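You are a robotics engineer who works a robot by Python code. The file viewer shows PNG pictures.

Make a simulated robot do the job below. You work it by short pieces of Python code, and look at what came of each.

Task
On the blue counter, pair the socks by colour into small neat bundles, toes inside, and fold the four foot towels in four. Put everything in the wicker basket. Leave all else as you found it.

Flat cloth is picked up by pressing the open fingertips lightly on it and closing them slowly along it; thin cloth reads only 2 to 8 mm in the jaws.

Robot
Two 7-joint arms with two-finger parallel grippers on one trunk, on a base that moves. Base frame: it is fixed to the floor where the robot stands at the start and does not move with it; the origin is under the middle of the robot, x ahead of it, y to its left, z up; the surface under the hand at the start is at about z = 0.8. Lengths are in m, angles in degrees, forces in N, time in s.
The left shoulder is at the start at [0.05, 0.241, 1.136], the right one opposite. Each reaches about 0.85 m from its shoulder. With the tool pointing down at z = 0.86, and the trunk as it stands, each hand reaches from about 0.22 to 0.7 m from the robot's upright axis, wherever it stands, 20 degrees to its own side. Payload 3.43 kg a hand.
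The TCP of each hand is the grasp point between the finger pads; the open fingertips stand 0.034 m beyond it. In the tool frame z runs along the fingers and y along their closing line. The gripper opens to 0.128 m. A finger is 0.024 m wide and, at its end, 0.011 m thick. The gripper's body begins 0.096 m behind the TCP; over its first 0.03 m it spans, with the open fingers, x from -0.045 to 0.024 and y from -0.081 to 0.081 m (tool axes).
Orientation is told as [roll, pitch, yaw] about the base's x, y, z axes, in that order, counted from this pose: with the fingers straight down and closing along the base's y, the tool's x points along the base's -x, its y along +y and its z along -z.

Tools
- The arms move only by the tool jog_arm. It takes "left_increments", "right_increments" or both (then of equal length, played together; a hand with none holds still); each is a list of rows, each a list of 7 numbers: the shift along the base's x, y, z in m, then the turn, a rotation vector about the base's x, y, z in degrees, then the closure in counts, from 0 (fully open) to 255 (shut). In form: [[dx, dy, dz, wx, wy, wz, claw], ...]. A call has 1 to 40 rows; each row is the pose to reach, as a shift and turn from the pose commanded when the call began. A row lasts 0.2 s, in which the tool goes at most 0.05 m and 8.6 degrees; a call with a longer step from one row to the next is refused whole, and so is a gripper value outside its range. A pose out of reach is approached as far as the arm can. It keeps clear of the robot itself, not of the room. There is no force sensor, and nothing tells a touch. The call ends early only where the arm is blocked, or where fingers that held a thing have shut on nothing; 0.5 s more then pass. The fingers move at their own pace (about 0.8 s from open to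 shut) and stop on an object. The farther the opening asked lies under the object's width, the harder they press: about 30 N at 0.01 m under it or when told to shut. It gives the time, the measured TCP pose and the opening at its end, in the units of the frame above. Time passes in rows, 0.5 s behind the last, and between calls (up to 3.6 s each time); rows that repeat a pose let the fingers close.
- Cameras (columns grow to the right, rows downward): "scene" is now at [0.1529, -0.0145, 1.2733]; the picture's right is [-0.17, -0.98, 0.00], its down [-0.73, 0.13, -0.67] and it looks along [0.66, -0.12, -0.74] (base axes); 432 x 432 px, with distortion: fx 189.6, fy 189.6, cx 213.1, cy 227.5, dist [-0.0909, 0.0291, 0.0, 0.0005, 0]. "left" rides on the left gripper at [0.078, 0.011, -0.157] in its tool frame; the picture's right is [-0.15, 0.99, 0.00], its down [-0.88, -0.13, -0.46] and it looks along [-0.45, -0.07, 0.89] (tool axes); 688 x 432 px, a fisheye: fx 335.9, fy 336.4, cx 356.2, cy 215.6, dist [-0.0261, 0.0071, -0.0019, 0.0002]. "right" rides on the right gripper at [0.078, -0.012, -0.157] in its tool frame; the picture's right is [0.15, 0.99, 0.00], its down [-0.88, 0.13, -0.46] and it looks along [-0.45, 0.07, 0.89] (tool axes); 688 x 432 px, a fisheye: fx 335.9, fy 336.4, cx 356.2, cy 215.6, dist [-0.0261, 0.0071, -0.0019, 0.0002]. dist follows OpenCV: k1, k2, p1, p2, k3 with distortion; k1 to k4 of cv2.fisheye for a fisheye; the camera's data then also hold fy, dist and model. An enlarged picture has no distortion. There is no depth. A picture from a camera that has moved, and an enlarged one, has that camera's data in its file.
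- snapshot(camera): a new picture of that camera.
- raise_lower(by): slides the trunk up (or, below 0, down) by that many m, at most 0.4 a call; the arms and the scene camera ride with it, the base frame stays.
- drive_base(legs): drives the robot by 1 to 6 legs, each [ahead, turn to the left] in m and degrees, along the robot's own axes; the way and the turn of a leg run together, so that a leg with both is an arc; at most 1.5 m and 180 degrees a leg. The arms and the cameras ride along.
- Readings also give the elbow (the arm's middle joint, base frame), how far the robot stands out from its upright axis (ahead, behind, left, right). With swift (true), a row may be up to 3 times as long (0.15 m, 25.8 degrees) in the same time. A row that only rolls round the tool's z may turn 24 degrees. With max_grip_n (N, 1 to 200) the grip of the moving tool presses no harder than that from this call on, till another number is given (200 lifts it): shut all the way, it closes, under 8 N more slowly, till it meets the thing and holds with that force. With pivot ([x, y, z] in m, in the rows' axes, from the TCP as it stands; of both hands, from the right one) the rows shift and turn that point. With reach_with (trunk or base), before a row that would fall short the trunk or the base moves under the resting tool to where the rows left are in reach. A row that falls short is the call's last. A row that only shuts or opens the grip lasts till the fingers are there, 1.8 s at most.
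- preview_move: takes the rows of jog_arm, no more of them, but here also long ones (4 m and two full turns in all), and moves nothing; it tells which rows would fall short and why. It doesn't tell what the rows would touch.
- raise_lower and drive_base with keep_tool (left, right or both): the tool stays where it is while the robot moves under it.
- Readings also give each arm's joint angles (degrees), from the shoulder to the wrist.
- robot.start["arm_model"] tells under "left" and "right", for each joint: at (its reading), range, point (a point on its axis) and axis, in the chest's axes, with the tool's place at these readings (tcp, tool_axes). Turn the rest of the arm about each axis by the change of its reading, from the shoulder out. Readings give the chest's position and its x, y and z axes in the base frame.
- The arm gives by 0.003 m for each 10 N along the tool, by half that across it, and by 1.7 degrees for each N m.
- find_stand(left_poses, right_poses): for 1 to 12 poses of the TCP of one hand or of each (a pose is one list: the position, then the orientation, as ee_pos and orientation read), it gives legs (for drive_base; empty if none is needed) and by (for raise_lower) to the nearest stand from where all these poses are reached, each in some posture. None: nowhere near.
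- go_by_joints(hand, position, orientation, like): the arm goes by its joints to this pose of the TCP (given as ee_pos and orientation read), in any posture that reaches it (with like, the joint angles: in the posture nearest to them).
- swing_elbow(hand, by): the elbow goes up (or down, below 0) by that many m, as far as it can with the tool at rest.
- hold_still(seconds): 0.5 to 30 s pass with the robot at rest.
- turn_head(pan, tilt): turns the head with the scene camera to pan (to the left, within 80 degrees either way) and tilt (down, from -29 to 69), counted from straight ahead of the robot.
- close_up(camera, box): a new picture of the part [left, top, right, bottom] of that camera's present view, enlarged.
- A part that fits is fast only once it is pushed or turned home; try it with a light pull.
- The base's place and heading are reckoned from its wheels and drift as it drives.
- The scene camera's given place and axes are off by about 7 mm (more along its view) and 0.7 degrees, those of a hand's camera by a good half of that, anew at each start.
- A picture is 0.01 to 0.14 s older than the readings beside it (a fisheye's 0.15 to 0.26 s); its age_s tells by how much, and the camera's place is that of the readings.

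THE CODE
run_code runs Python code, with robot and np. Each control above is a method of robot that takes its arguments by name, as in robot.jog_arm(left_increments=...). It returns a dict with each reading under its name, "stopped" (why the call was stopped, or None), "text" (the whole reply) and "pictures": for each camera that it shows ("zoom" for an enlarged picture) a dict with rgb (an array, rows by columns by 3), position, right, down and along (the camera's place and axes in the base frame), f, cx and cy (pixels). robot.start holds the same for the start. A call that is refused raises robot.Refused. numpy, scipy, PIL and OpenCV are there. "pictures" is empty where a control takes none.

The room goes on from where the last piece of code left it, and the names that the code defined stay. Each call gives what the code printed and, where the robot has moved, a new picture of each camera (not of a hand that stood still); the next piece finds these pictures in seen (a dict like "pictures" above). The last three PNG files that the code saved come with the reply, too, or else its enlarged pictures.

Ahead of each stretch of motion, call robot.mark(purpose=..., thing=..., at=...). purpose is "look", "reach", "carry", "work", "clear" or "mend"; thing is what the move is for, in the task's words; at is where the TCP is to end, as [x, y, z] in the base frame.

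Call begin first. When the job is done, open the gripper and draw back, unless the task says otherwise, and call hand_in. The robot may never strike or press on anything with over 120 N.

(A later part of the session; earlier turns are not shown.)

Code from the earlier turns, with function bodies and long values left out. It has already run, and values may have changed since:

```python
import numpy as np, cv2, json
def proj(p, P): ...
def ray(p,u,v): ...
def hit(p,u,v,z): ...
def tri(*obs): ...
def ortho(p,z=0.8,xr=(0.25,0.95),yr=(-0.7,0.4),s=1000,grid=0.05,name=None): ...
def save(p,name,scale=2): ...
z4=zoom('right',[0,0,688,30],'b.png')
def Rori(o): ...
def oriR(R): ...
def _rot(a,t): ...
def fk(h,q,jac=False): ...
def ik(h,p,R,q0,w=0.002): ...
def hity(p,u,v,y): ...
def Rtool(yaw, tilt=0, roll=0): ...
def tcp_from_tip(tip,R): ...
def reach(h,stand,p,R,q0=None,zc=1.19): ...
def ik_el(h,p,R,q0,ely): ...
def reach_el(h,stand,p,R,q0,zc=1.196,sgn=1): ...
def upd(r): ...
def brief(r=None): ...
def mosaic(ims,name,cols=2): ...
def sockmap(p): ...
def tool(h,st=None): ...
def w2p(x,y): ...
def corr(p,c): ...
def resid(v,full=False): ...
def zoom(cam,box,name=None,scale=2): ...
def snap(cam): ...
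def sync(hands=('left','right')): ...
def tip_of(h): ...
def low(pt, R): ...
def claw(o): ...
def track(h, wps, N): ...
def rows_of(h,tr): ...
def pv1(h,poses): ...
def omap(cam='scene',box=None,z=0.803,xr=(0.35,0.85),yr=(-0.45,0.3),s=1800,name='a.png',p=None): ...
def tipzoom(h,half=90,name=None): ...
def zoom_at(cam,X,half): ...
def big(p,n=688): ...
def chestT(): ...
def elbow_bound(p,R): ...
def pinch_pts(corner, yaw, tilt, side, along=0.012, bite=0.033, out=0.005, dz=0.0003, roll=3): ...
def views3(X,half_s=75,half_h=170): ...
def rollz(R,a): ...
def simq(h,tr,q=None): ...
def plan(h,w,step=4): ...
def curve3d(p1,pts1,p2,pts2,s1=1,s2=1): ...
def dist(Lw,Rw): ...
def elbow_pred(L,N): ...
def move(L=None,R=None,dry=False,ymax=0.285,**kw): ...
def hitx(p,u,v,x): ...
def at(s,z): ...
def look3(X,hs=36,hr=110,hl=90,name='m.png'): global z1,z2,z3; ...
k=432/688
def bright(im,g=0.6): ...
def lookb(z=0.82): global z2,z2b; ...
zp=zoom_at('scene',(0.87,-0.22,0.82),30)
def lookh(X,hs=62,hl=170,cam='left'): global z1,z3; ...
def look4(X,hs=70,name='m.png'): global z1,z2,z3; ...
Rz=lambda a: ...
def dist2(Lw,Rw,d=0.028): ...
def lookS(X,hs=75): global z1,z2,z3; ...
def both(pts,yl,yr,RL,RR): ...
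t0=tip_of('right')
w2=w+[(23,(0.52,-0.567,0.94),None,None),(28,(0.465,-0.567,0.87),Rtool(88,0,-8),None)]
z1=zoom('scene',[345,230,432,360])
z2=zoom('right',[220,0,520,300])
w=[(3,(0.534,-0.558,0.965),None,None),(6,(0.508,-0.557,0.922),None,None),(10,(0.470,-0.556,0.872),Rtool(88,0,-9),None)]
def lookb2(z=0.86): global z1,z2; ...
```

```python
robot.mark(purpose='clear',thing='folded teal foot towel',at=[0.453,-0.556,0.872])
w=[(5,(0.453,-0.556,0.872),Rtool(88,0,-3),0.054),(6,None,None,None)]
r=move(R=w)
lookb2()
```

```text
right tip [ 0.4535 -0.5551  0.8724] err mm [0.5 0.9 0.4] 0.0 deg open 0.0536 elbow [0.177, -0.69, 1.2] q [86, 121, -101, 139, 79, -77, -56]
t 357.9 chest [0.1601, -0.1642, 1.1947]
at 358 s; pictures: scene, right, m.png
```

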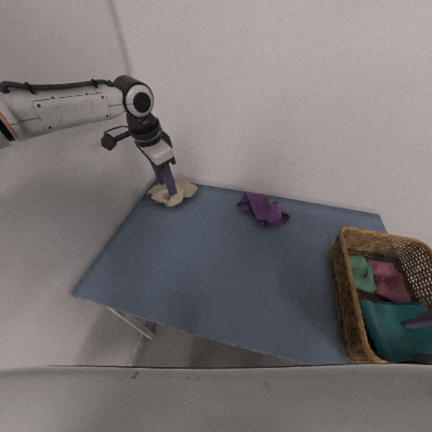

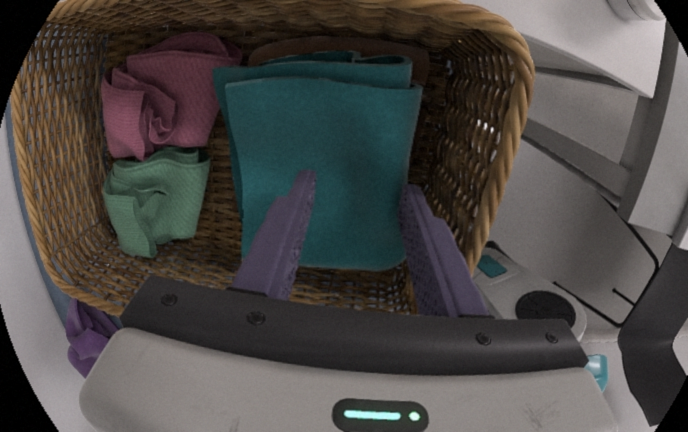

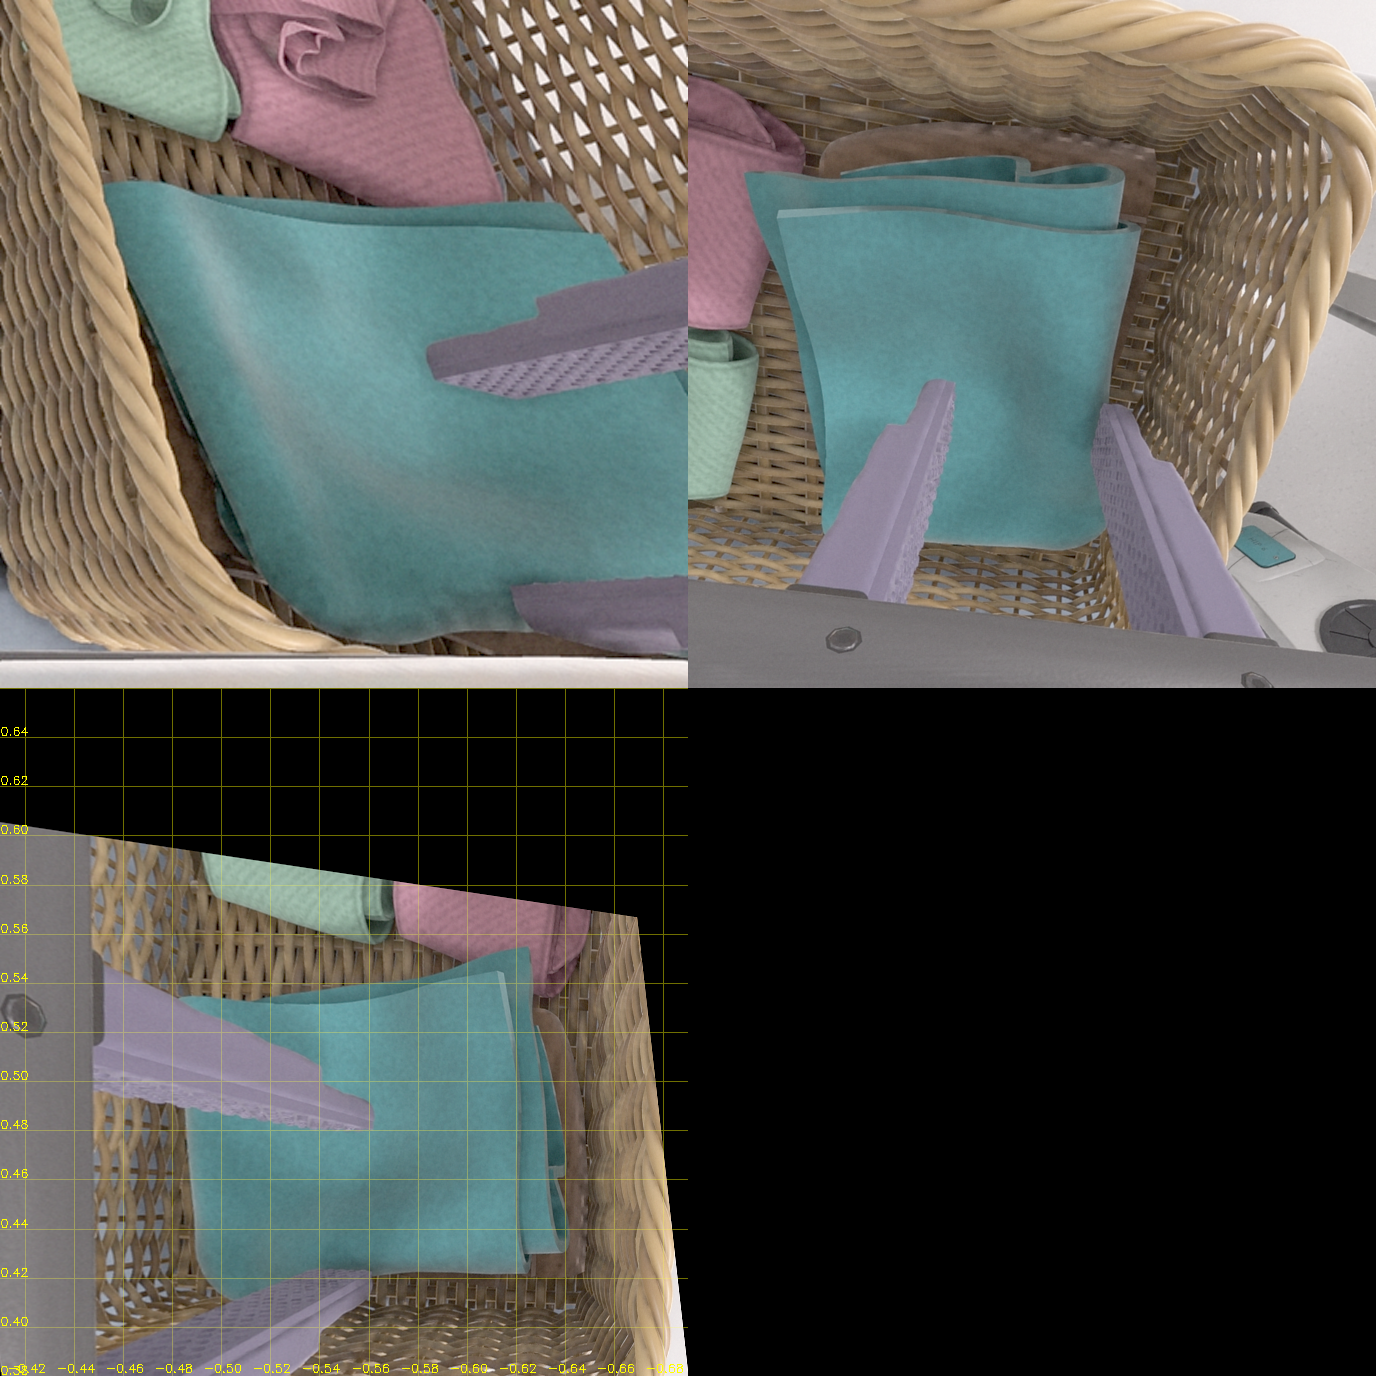

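```python
print(hit(zp,(1085-688)*k,560*k,0.804),hit(zp,(1200-688)*k,515*k,0.804),hit(zp,(1047-688)*k,505*k,0.804))
w=[(3,(0.458,-0.556,0.945),None,None),(6,(0.52,-0.50,0.985),Rtool(78,3,-3),None),(15,(0.775,-0.26,0.895),Rtool(40,14,-3),0.042)]
plan('right',w,3)
robot.mark(purpose='reach',thing='purple foot towel',at=[0.775,-0.26,0.895])
r=move(R=w)
z1=zoom_at('scene',(0.81,-0.24,0.82),22); z2=zoom_at('right',(0.81,-0.24,0.81),70); z4=zoom('scene',[350,275,432,368])
mosaic([bright(big(z1),0.7),bright(z2['rgb'],0.7),bright(big(z4))],'m.png')
```

```text
[ 0.78780842 -0.24199671  0.804     ] [ 0.81589599 -0.28011453  0.804     ] [ 0.81021215 -0.22901318  0.804     ]
  right 3 [91, 121, -85, 139, 92, -91, -58] [ 0.175 -0.689  1.195]
  right 6 [92, 102, -78, 133, 98, -96, -34] [ 0.277 -0.7    1.197]
  right 9 [89, 78, -81, 121, 91, -89, -10] [ 0.403 -0.665  1.196]
  right 12 [85, 53, -85, 99, 82, -81, 5] [ 0.504 -0.579  1.177]
  right 15 [82, 42, -85, 87, 77, -76, 17] [ 0.534 -0.53   1.164]
  step 0.053 4.3 every row is in reach
right rows 15 max step 0.053 m 4.3 deg
Traceback (most recent call last):
  File "code168", line 5, in <module>
    r=move(R=w)
  File "code82", line 16, in move
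    return _move(L,R,dry=dry,**kw)
  File "code21", line 44, in move
    r=upd(robot.jog_arm(**args,**kw))
          ~~~~~~~~~~~~~^^^^^^^^^^^^^
Refused: row 9 steps farther than a row can; nothing moved
at 358 s; pictures: scene
```

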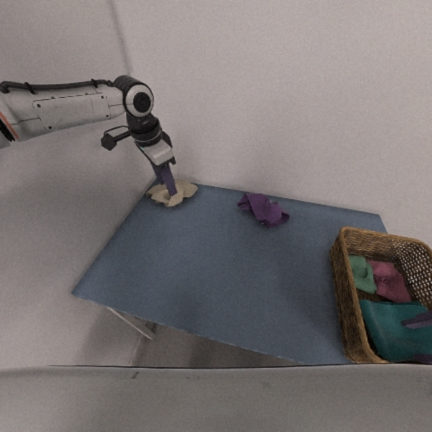

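```python
w=[(3,(0.458,-0.556,0.945),None,None),(6,(0.52,-0.50,0.985),Rtool(78,3,-3),None),(17,(0.775,-0.26,0.895),Rtool(40,14,-3),0.042)]
r=move(R=w)
z1=zoom_at('scene',(0.81,-0.24,0.82),22); z2=zoom_at('right',(0.81,-0.24,0.81),70); z4=zoom('scene',[350,275,432,368])
mosaic([bright(big(z1),0.7),bright(z2['rgb'],0.7),bright(big(z4))],'m.png')
```

```text
right tip [ 0.7754 -0.2587  0.8951] err mm [0.3 1.4 0.1] 0.2 deg open 0.0418 elbow [0.535, -0.529, 1.167] q [83, 42, -87, 87, 78, -76, 17]
t 362.0 chest [0.16, -0.1642, 1.1955]
at 362 s; pictures: scene, right, m.png
```

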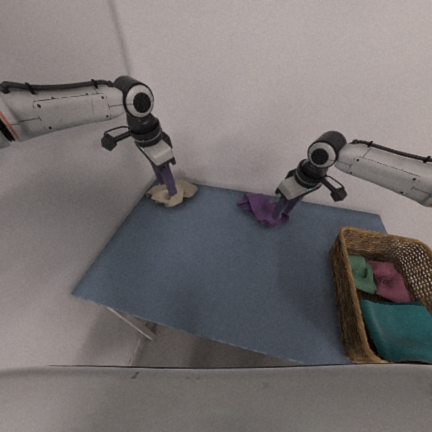

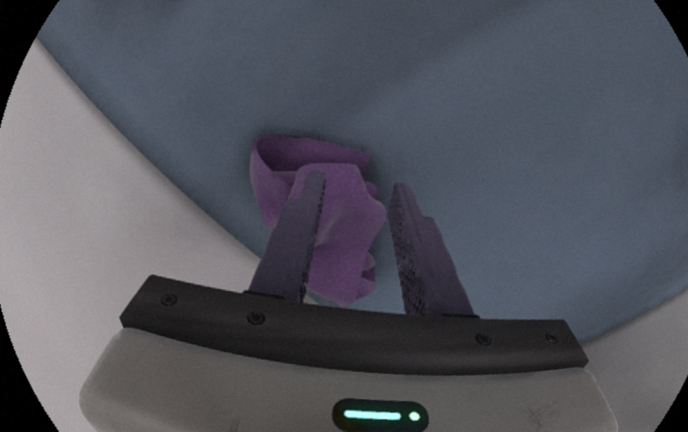

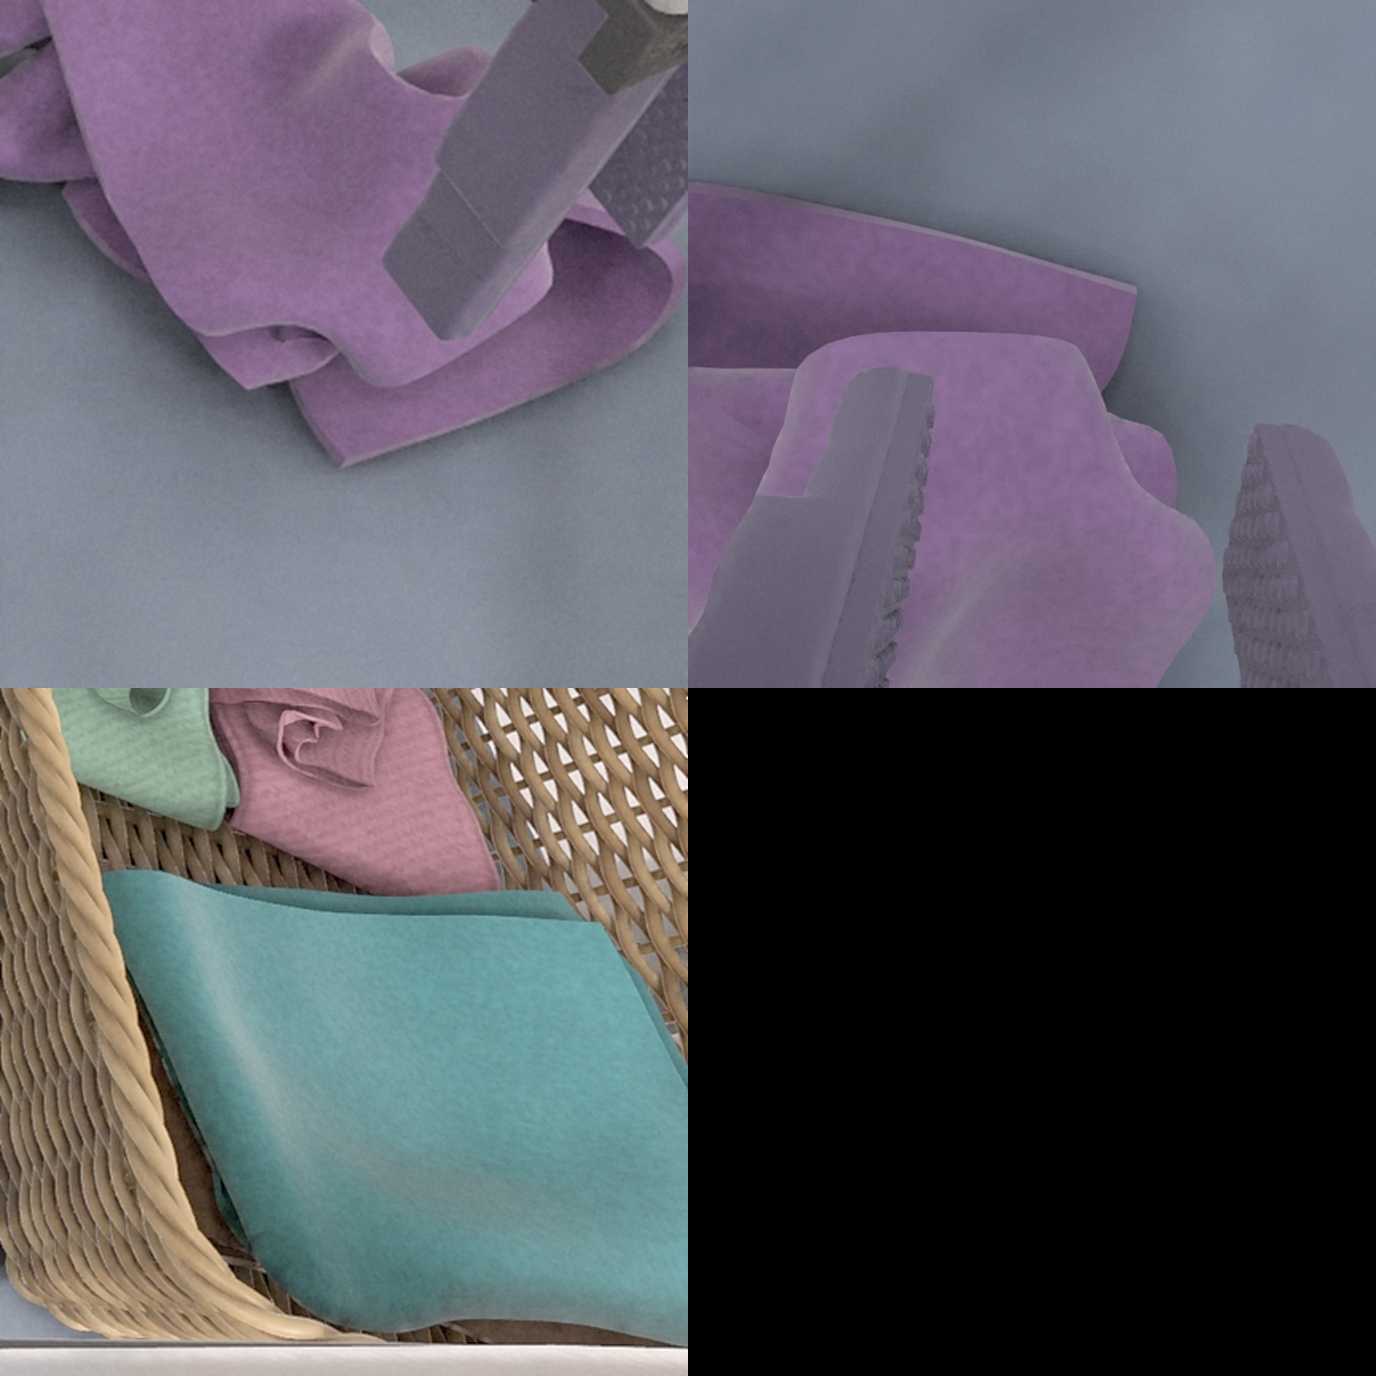

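```python
Cp,e=tri((z1,343*k,463*k),(z2,1136-688,289)); print('corner',Cp,e)
print('lobe',tri((z1,385*k,386*k),(z2,1068-688,340)),tri((z1,545*k,290*k),(z2,815-688,350)))
e1=hit(z2,900-688,228,0.803); print('E1',e1,np.degrees(np.arctan2(e1[1]-Cp[1],e1[0]-Cp[0])))
e2=hit(z2,1122-688,360,0.804); print('E2',e2,np.degrees(np.arctan2(e2[1]-Cp[1],e2[0]-Cp[0])))
curve3d(z1,[(420,375),(470,348),(515,318)],z2,[(1068-688,340),(1000-688,333),(900-688,331),(840-688,338),(810-688,355)],k,1)
```

```text
corner [ 0.78559479 -0.24023869  0.80707008] [0.0012668676209066068, 0.0012668676209066539]
lobe (array([ 0.7950777 , -0.24650784,  0.82491476]), [0.0003752069026314222, 0.00037520690263124866]) (array([ 0.81995916, -0.27957556,  0.84196774]), [0.0021490850375350022, 0.0021490850375351085])
E1 [ 0.81463103 -0.27476437  0.803     ] -49.93603126334185
E2 [ 0.80012809 -0.22761168  0.804     ] 40.98517891233616
   (420, 375) [ 0.789 -0.252  0.837] 0.0006
   (470, 348) [ 0.785 -0.26   0.852] 0.0
   (515, 318) [ 0.797 -0.27   0.851] 0.0
at 362 s; pictures: none, as the robot has not moved
```

```python
z5=zoom_at('scene',(0.885,-0.13,0.82),16); z6=zoom('right',[325,235,400,310])
pl=snap('left'); print(proj(pl,np.array([0.885,-0.113,0.81])))
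z7=zoom('left',[280,255,350,325])
mosaic([bright(big(z5),0.6),bright(z6['rgb'],0.6),bright(z7['rgb'],0.6)],'m.png')
```

```text
[319.58760908 278.64547956]
at 362 s; pictures: m.png
```

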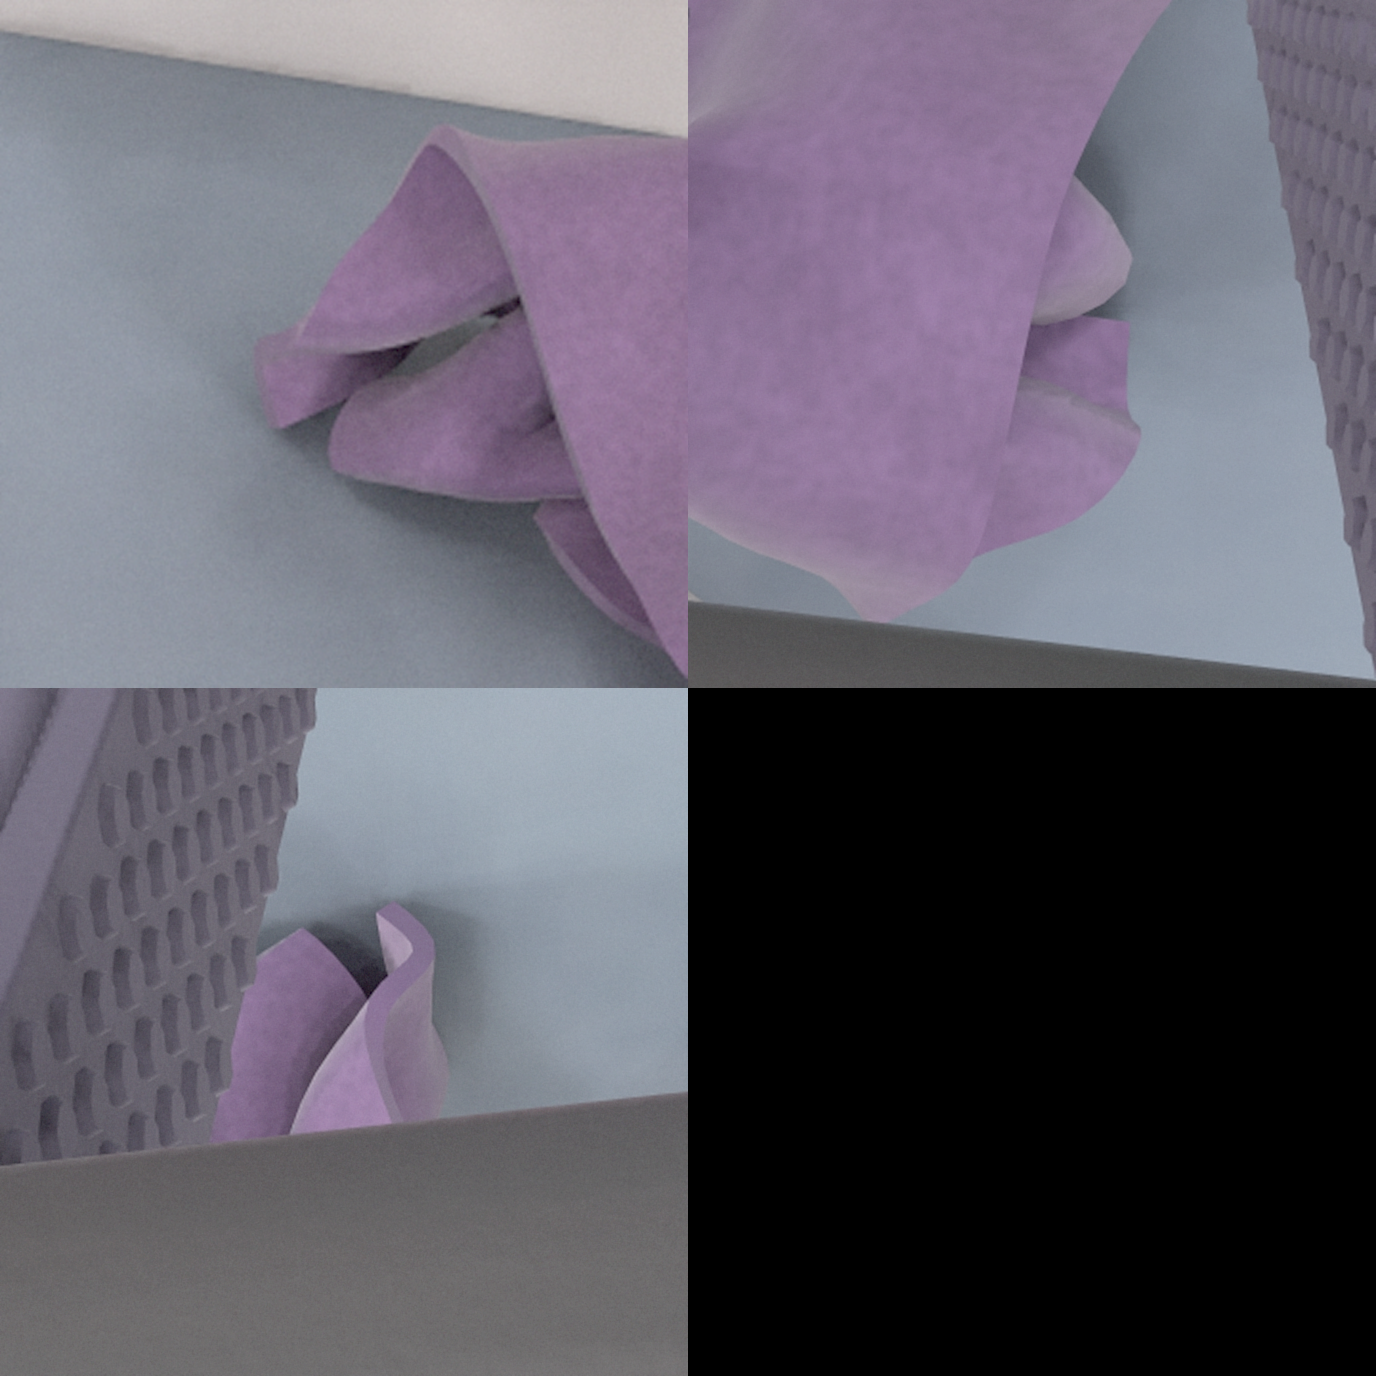

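```python
c0,c1,Rg,op=pinch_pts((0.787,-0.241),41,28,+1,along=0.013,bite=0.030,out=0.006)
ef=np.array([np.cos(np.radians(41)),np.sin(np.radians(41)),0]); print(c0,c1,op)
robot.mark(purpose='reach',thing='purple foot towel',at=list(map(float,c0)))
w=[(4,c0-0.045*ef+[0,0,0.025],Rg,op),(6,c0-0.028*ef+[0,0,0.008],None,None),(9,c0+0.002*ef+[0,0,0.006],None,None),(11,c0,None,None)]
plan('right',w,4)
r=move(R=w)
z1=zoom_at('scene',(0.81,-0.24,0.82),22); z2=zoom('right',[290,120,430,260])
mosaic([bright(big(z1),0.7),bright(z2['rgb'],0.6)],'m.png')
```

```text
[ 0.81248693 -0.23435404  0.80592594] [ 0.82232781 -0.24567468  0.80592594] 0.036
  right 4 [72, 51, -88, 96, 65, -53, 21] [ 0.5   -0.574  1.131]
  right 8 [71, 43, -88, 85, 66, -51, 18] [ 0.521 -0.538  1.119]
  right 11 [71, 42, -88, 83, 66, -51, 18] [ 0.522 -0.533  1.116]
  step 0.022 3.5 every row is in reach
right tip [ 0.8133 -0.2328  0.8082] err mm [0.7 1.5 2.2] 0.5 deg open 0.036 elbow [0.523, -0.533, 1.116] q [71, 42, -88, 84, 65, -51, 17]
t 364.7 chest [0.1598, -0.1641, 1.195]
at 365 s; pictures: scene, right, m.png
```

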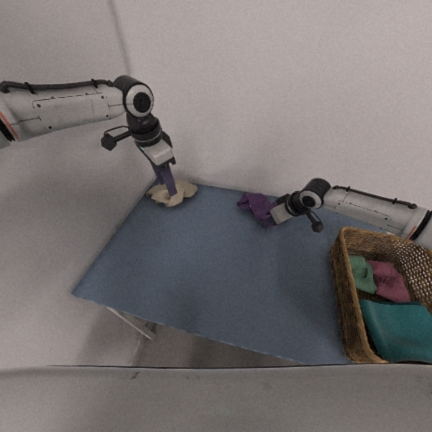

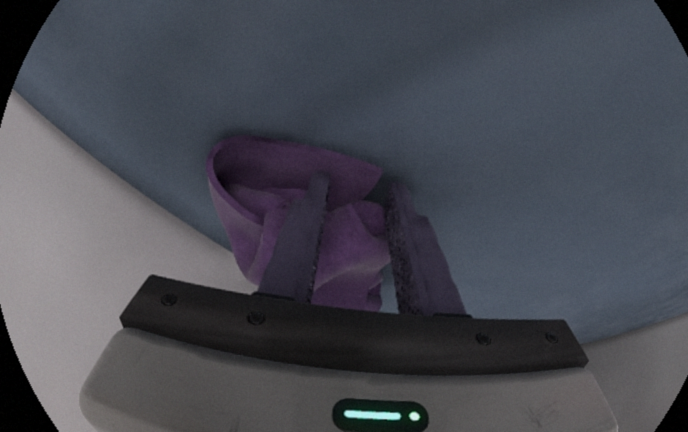

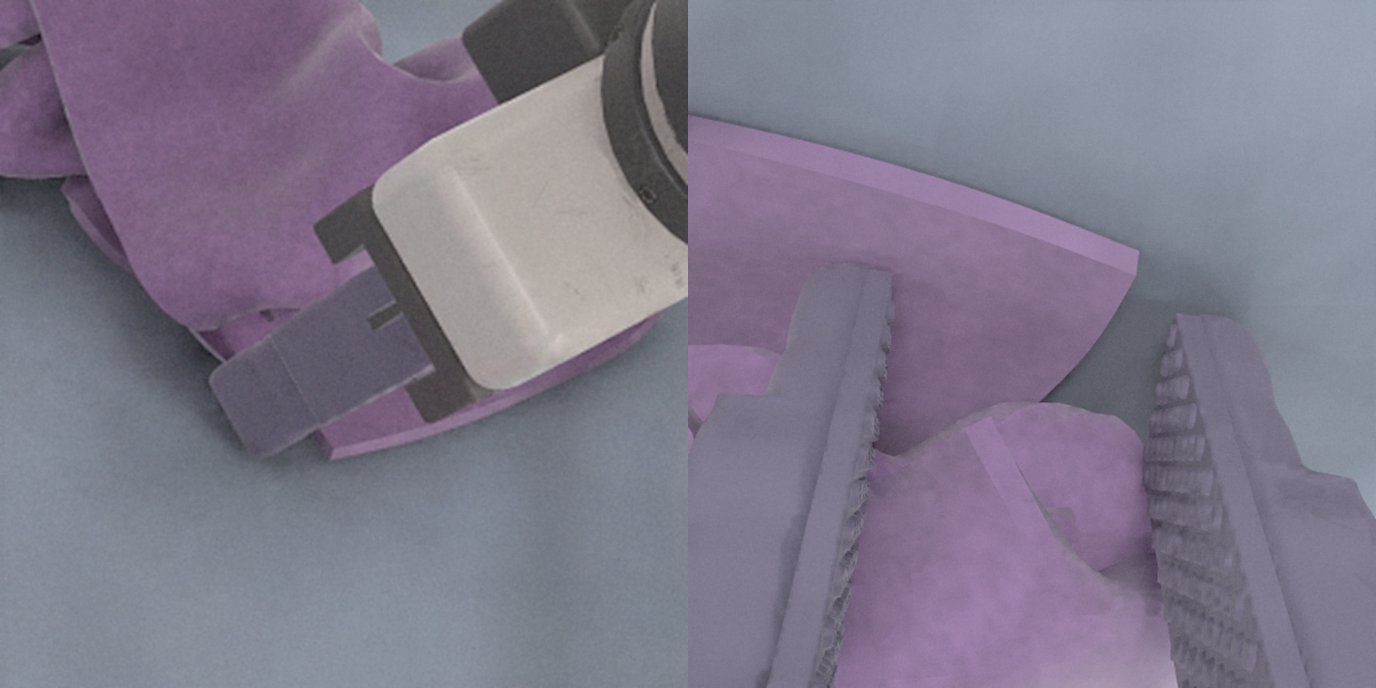

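```python
r=move(R=[(6,c1,None,0.0),(8,None,None,None)])
z1=zoom_at('scene',(0.81,-0.24,0.82),22); z2=zoom('right',[290,120,430,260])
mosaic([bright(big(z1),0.7),bright(z2['rgb'],0.6)],'m.png')
```

```text
right tip [ 0.8222 -0.2437  0.8088] err mm [-0.1  2.   2.9] 0.3 deg open 0.0079 elbow [0.522, -0.534, 1.116] q [71, 43, -88, 81, 68, -51, 14]
t 366.3 chest [0.1595, -0.1641, 1.195]
at 366 s; pictures: scene, right, m.png
```

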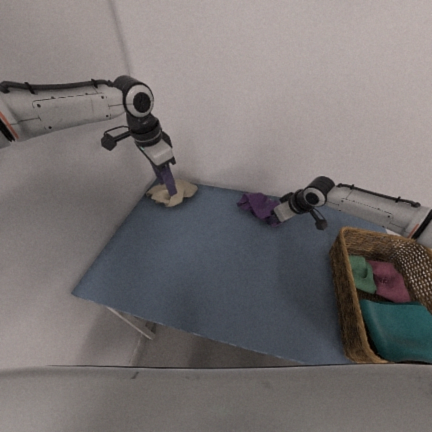

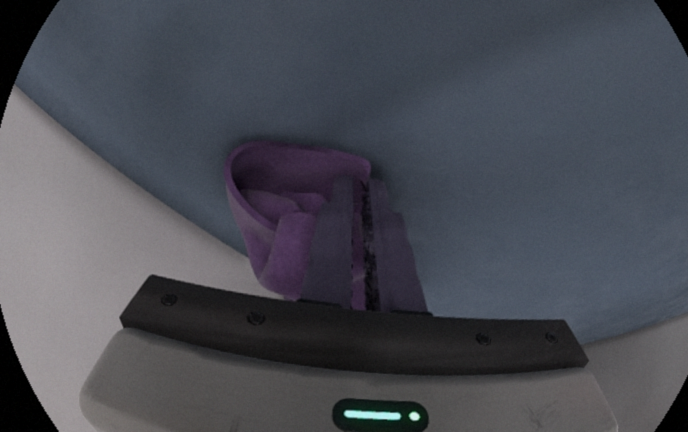

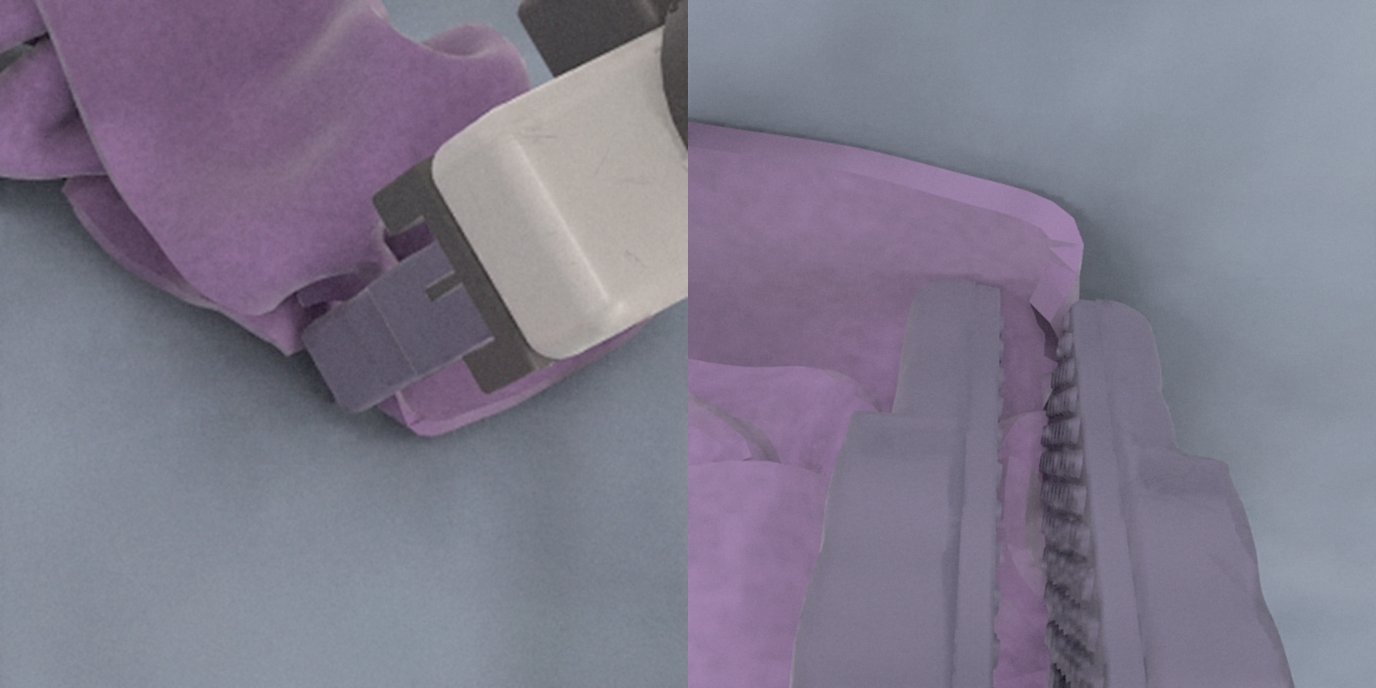

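```python
t0=tip_of('right')
robot.mark(purpose='carry',thing='purple foot towel',at=list(map(float,t0+[-0.005,-0.005,0.06])))
r=move(R=[(4,t0+[-0.005,-0.005,0.06],None,None)])
z1=zoom_at('scene',(0.82,-0.24,0.84),24); z2=zoom('right',[270,100,450,280])
mosaic([bright(big(z1),0.7),bright(z2['rgb'],0.6)],'m.png')
```

```text
right tip [ 0.8172 -0.2498  0.8664] err mm [0.  1.  0.6] 0.3 deg open 0.0032 elbow [0.519, -0.549, 1.139] q [75, 46, -85, 87, 70, -58, 14]
t 367.5 chest [0.16, -0.1642, 1.1949]
at 368 s; pictures: scene, right, m.png
```

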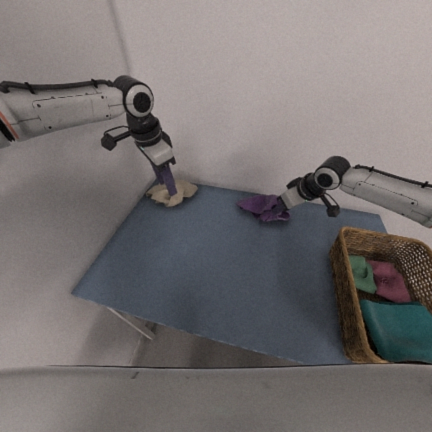

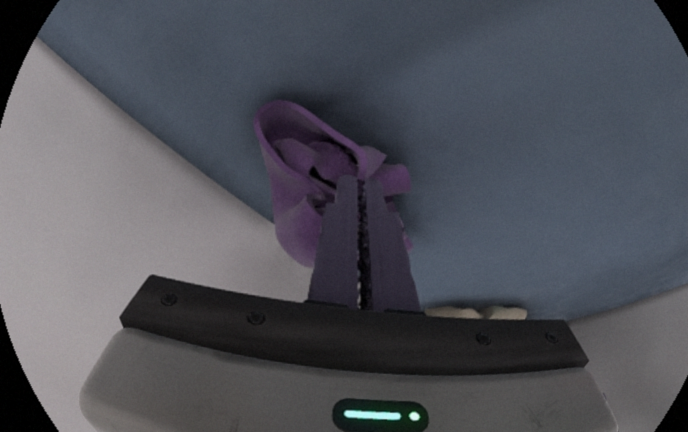

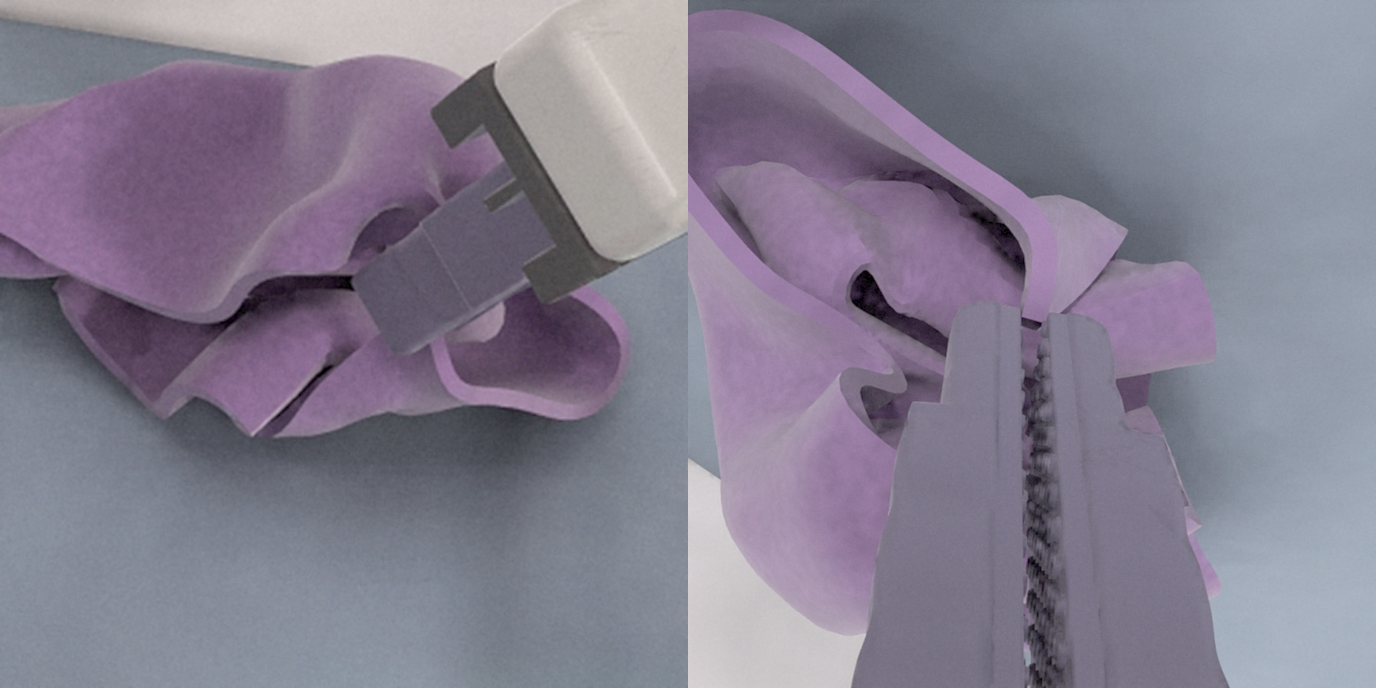

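```python
z1=zoom_at('scene',tip_of('right'),9); z2=zoom('right',[335,160,385,210])
mosaic([bright(big(z1),0.6),bright(z2['rgb'],0.5)],'m.png')
```

```text
at 368 s; pictures: m.png
```

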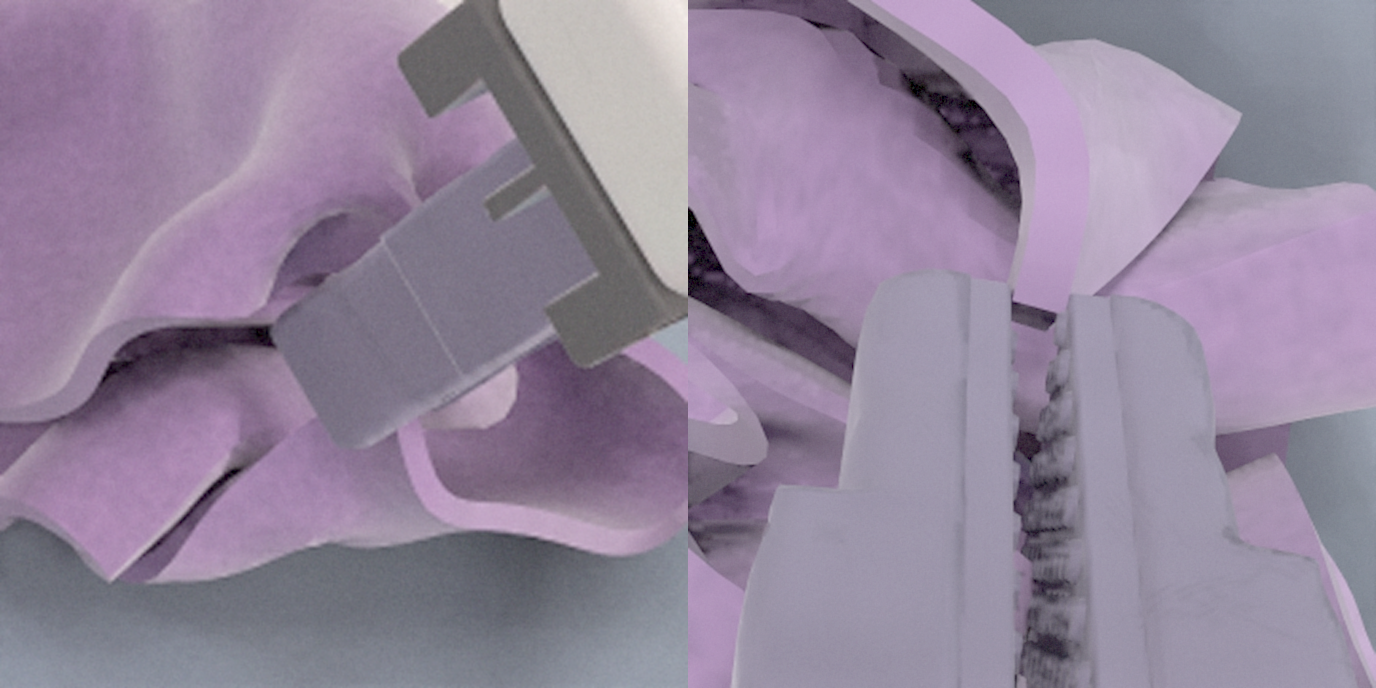

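```python
Rh=Rtool(92,42,-4)
Rw=[(6,(0.83,-0.245,1.02),Rtool(60,36,-6),None),(12,(0.795,-0.245,1.16),Rtool(82,42,-6),None),(17,(0.745,-0.25,1.215),Rh,None)]
Lw=[(6,None,None,None),(12,(0.675,-0.02,0.975),Rtool(-38,30),None),(17,(0.635,-0.085,0.985),Rtool(-38,54),0.045)]
plan('right',Rw,3); plan('left',Lw,3)
move(L=Lw,R=Rw,dry=True)
```

```text
right 3 [79, 50, -81, 89, 79, -58, -1] [ 0.512 -0.565  1.156]
  right 6 [85, 51, -76, 86, 90, -64, -16] [ 0.512 -0.57   1.183]
  right 9 [91, 50, -70, 79, 102, -74, -32] [ 0.515 -0.566  1.204]
  right 12 [95, 48, -66, 72, 110, -84, -44] [ 0.519 -0.557  1.222]
  right 15 [99, 47, -64, 70, 114, -92, -46] [ 0.518 -0.555  1.24 ]
  right 17 [101, 46, -63, 68, 117, -96, -48] [ 0.519 -0.551  1.246]
  step 0.033 3.9 every row is in reach
  left 3 [104, 24, -106, 71, 99, -74, -7] [0.413 0.248 1.262]
  left 6 [104, 24, -106, 71, 99, -74, -7] [0.413 0.248 1.262]
  left 9 [104, 31, -104, 87, 97, -65, 4] [0.392 0.279 1.256]
  left 12 [103, 35, -103, 103, 88, -53, 21] [0.38  0.294 1.248]
  left 15 [98, 40, -104, 120, 61, -44, 45] [0.366 0.312 1.227]
  left 17 [90, 43, -101, 127, 40, -41, 57] [0.353 0.325 1.191]
  step 0.029 4.8 every row is in reach
left elbow y bound 0.327, predicted+margin 0.327 at row 17, hand ext 0.189
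left rows 17 max step 0.029 m 4.8 deg
right rows 17 max step 0.033 m 3.9 deg
preview: every row is in reach
at 368 s; pictures: scene
```

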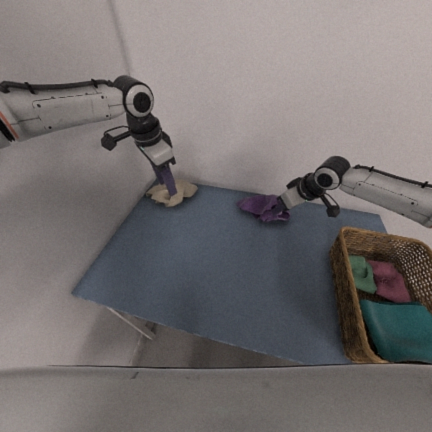

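```python
Lw=[(6,None,None,None),(12,(0.70,-0.02,0.975),Rtool(-28,24),None),(17,(0.65,-0.105,0.985),Rtool(-26,50),0.045)]
plan('left',Lw,3)
robot.mark(purpose='carry',thing='purple foot towel',at=[0.745,-0.25,1.215])
r=move(L=Lw,R=Rw)
look4((0.74,-0.24,1.04),78)
```

```text
left 3 [104, 24, -106, 71, 99, -74, -7] [0.413 0.248 1.262]
  left 6 [104, 24, -106, 71, 99, -74, -7] [0.413 0.248 1.262]
  left 9 [104, 27, -105, 82, 97, -68, 8] [0.405 0.26  1.26 ]
  left 12 [105, 26, -105, 93, 91, -60, 29] [0.408 0.256 1.262]
  left 15 [104, 28, -106, 115, 62, -52, 62] [0.402 0.265 1.258]
  left 17 [98, 29, -106, 124, 39, -55, 78] [0.403 0.271 1.23 ]
  step 0.027 5.2 every row is in reach
left tip [ 0.6494 -0.1048  0.9849] err mm [-0.6  0.2 -0.1] 0.2 deg open 0.0461 elbow [0.403, 0.272, 1.229] q [98, 30, -106, 124, 39, -55, 78]
right tip [ 0.7446 -0.2487  1.2153] err mm [-0.2  1.3  0.3] 0.4 deg open 0.0032 elbow [0.52, -0.549, 1.246] q [100, 46, -63, 68, 116, -96, -48]
t 371.9 chest [0.1601, -0.1643, 1.196]
at 372 s; pictures: scene, right, left, m.png
```

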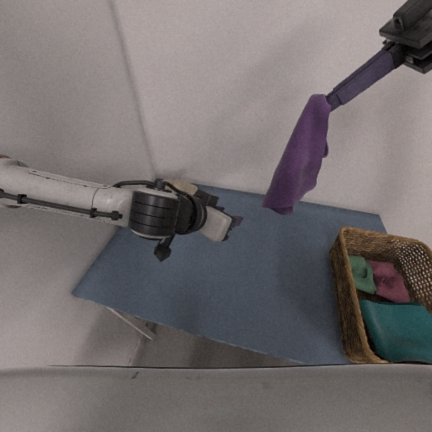

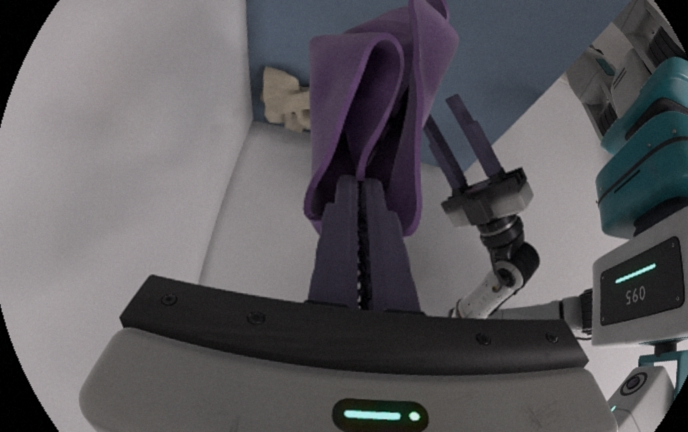

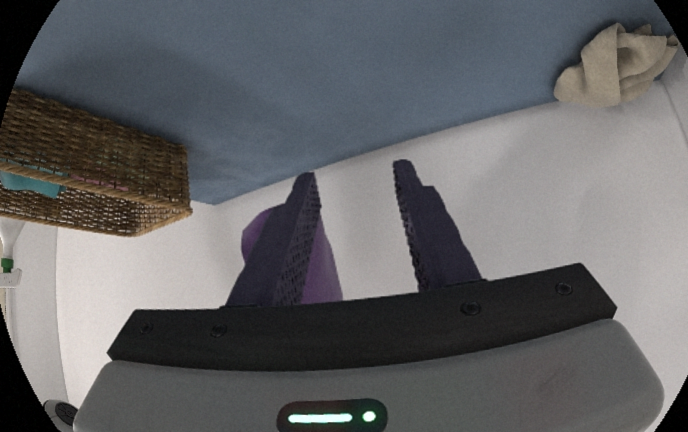

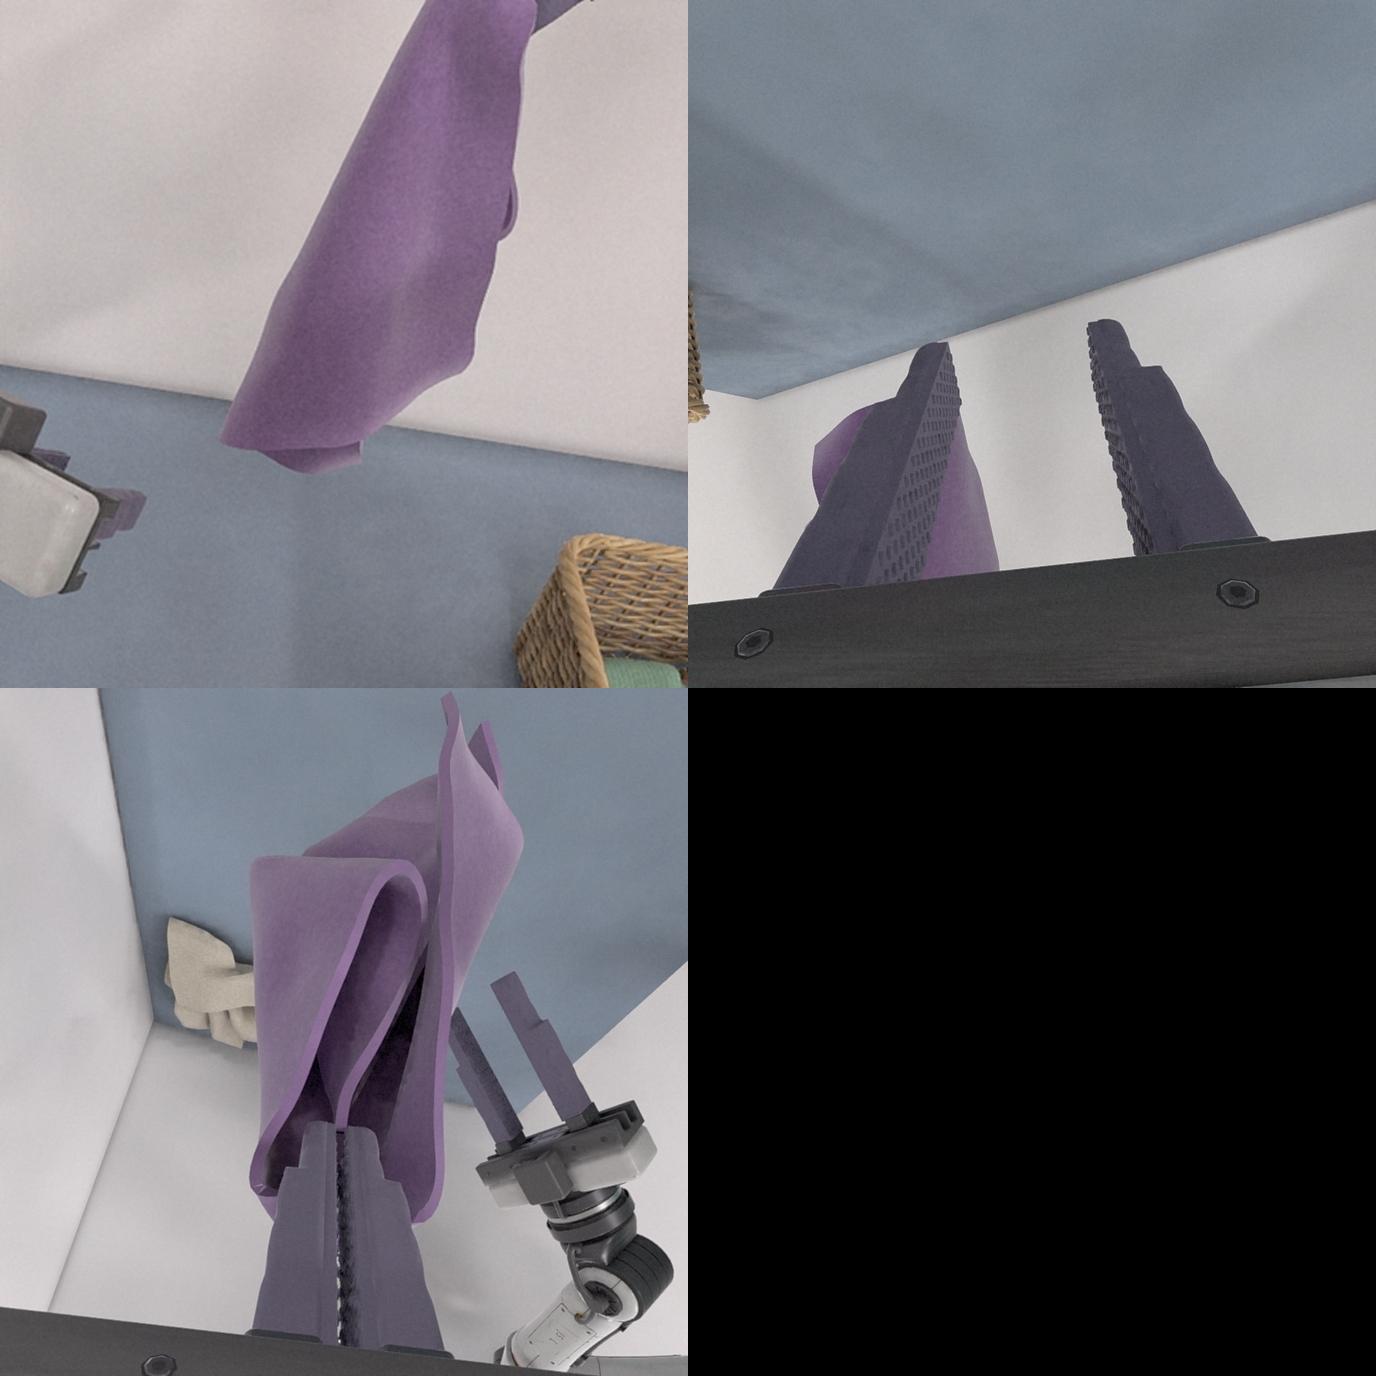

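```python
Rw=[(7,(0.735,-0.27,1.17),Rtool(95,-3,-10),None)]
plan('right',Rw,2)
robot.mark(purpose='mend',thing='purple foot towel',at=[0.735,-0.27,1.17])
r=move(R=Rw)
look4((0.74,-0.25,1.02),78)
```

```text
right 2 [106, 42, -67, 69, 109, -101, -45] [ 0.525 -0.532  1.269]
  right 4 [109, 39, -72, 72, 102, -105, -43] [ 0.528 -0.518  1.283]
  right 6 [111, 35, -78, 75, 96, -109, -40] [ 0.532 -0.498  1.295]
  right 7 [112, 32, -80, 75, 93, -112, -39] [ 0.535 -0.483  1.303]
  step 0.009 6.4 every row is in reach
right tip [ 0.7355 -0.2689  1.1707] err mm [0.4 1.2 0.7] 0.3 deg open 0.0032 elbow [0.525, -0.485, 1.323] q [118, 32, -89, 75, 99, -107, -40]
t 377.7 chest [0.16, -0.1644, 1.1955]
at 378 s; pictures: scene, right, m.png
```

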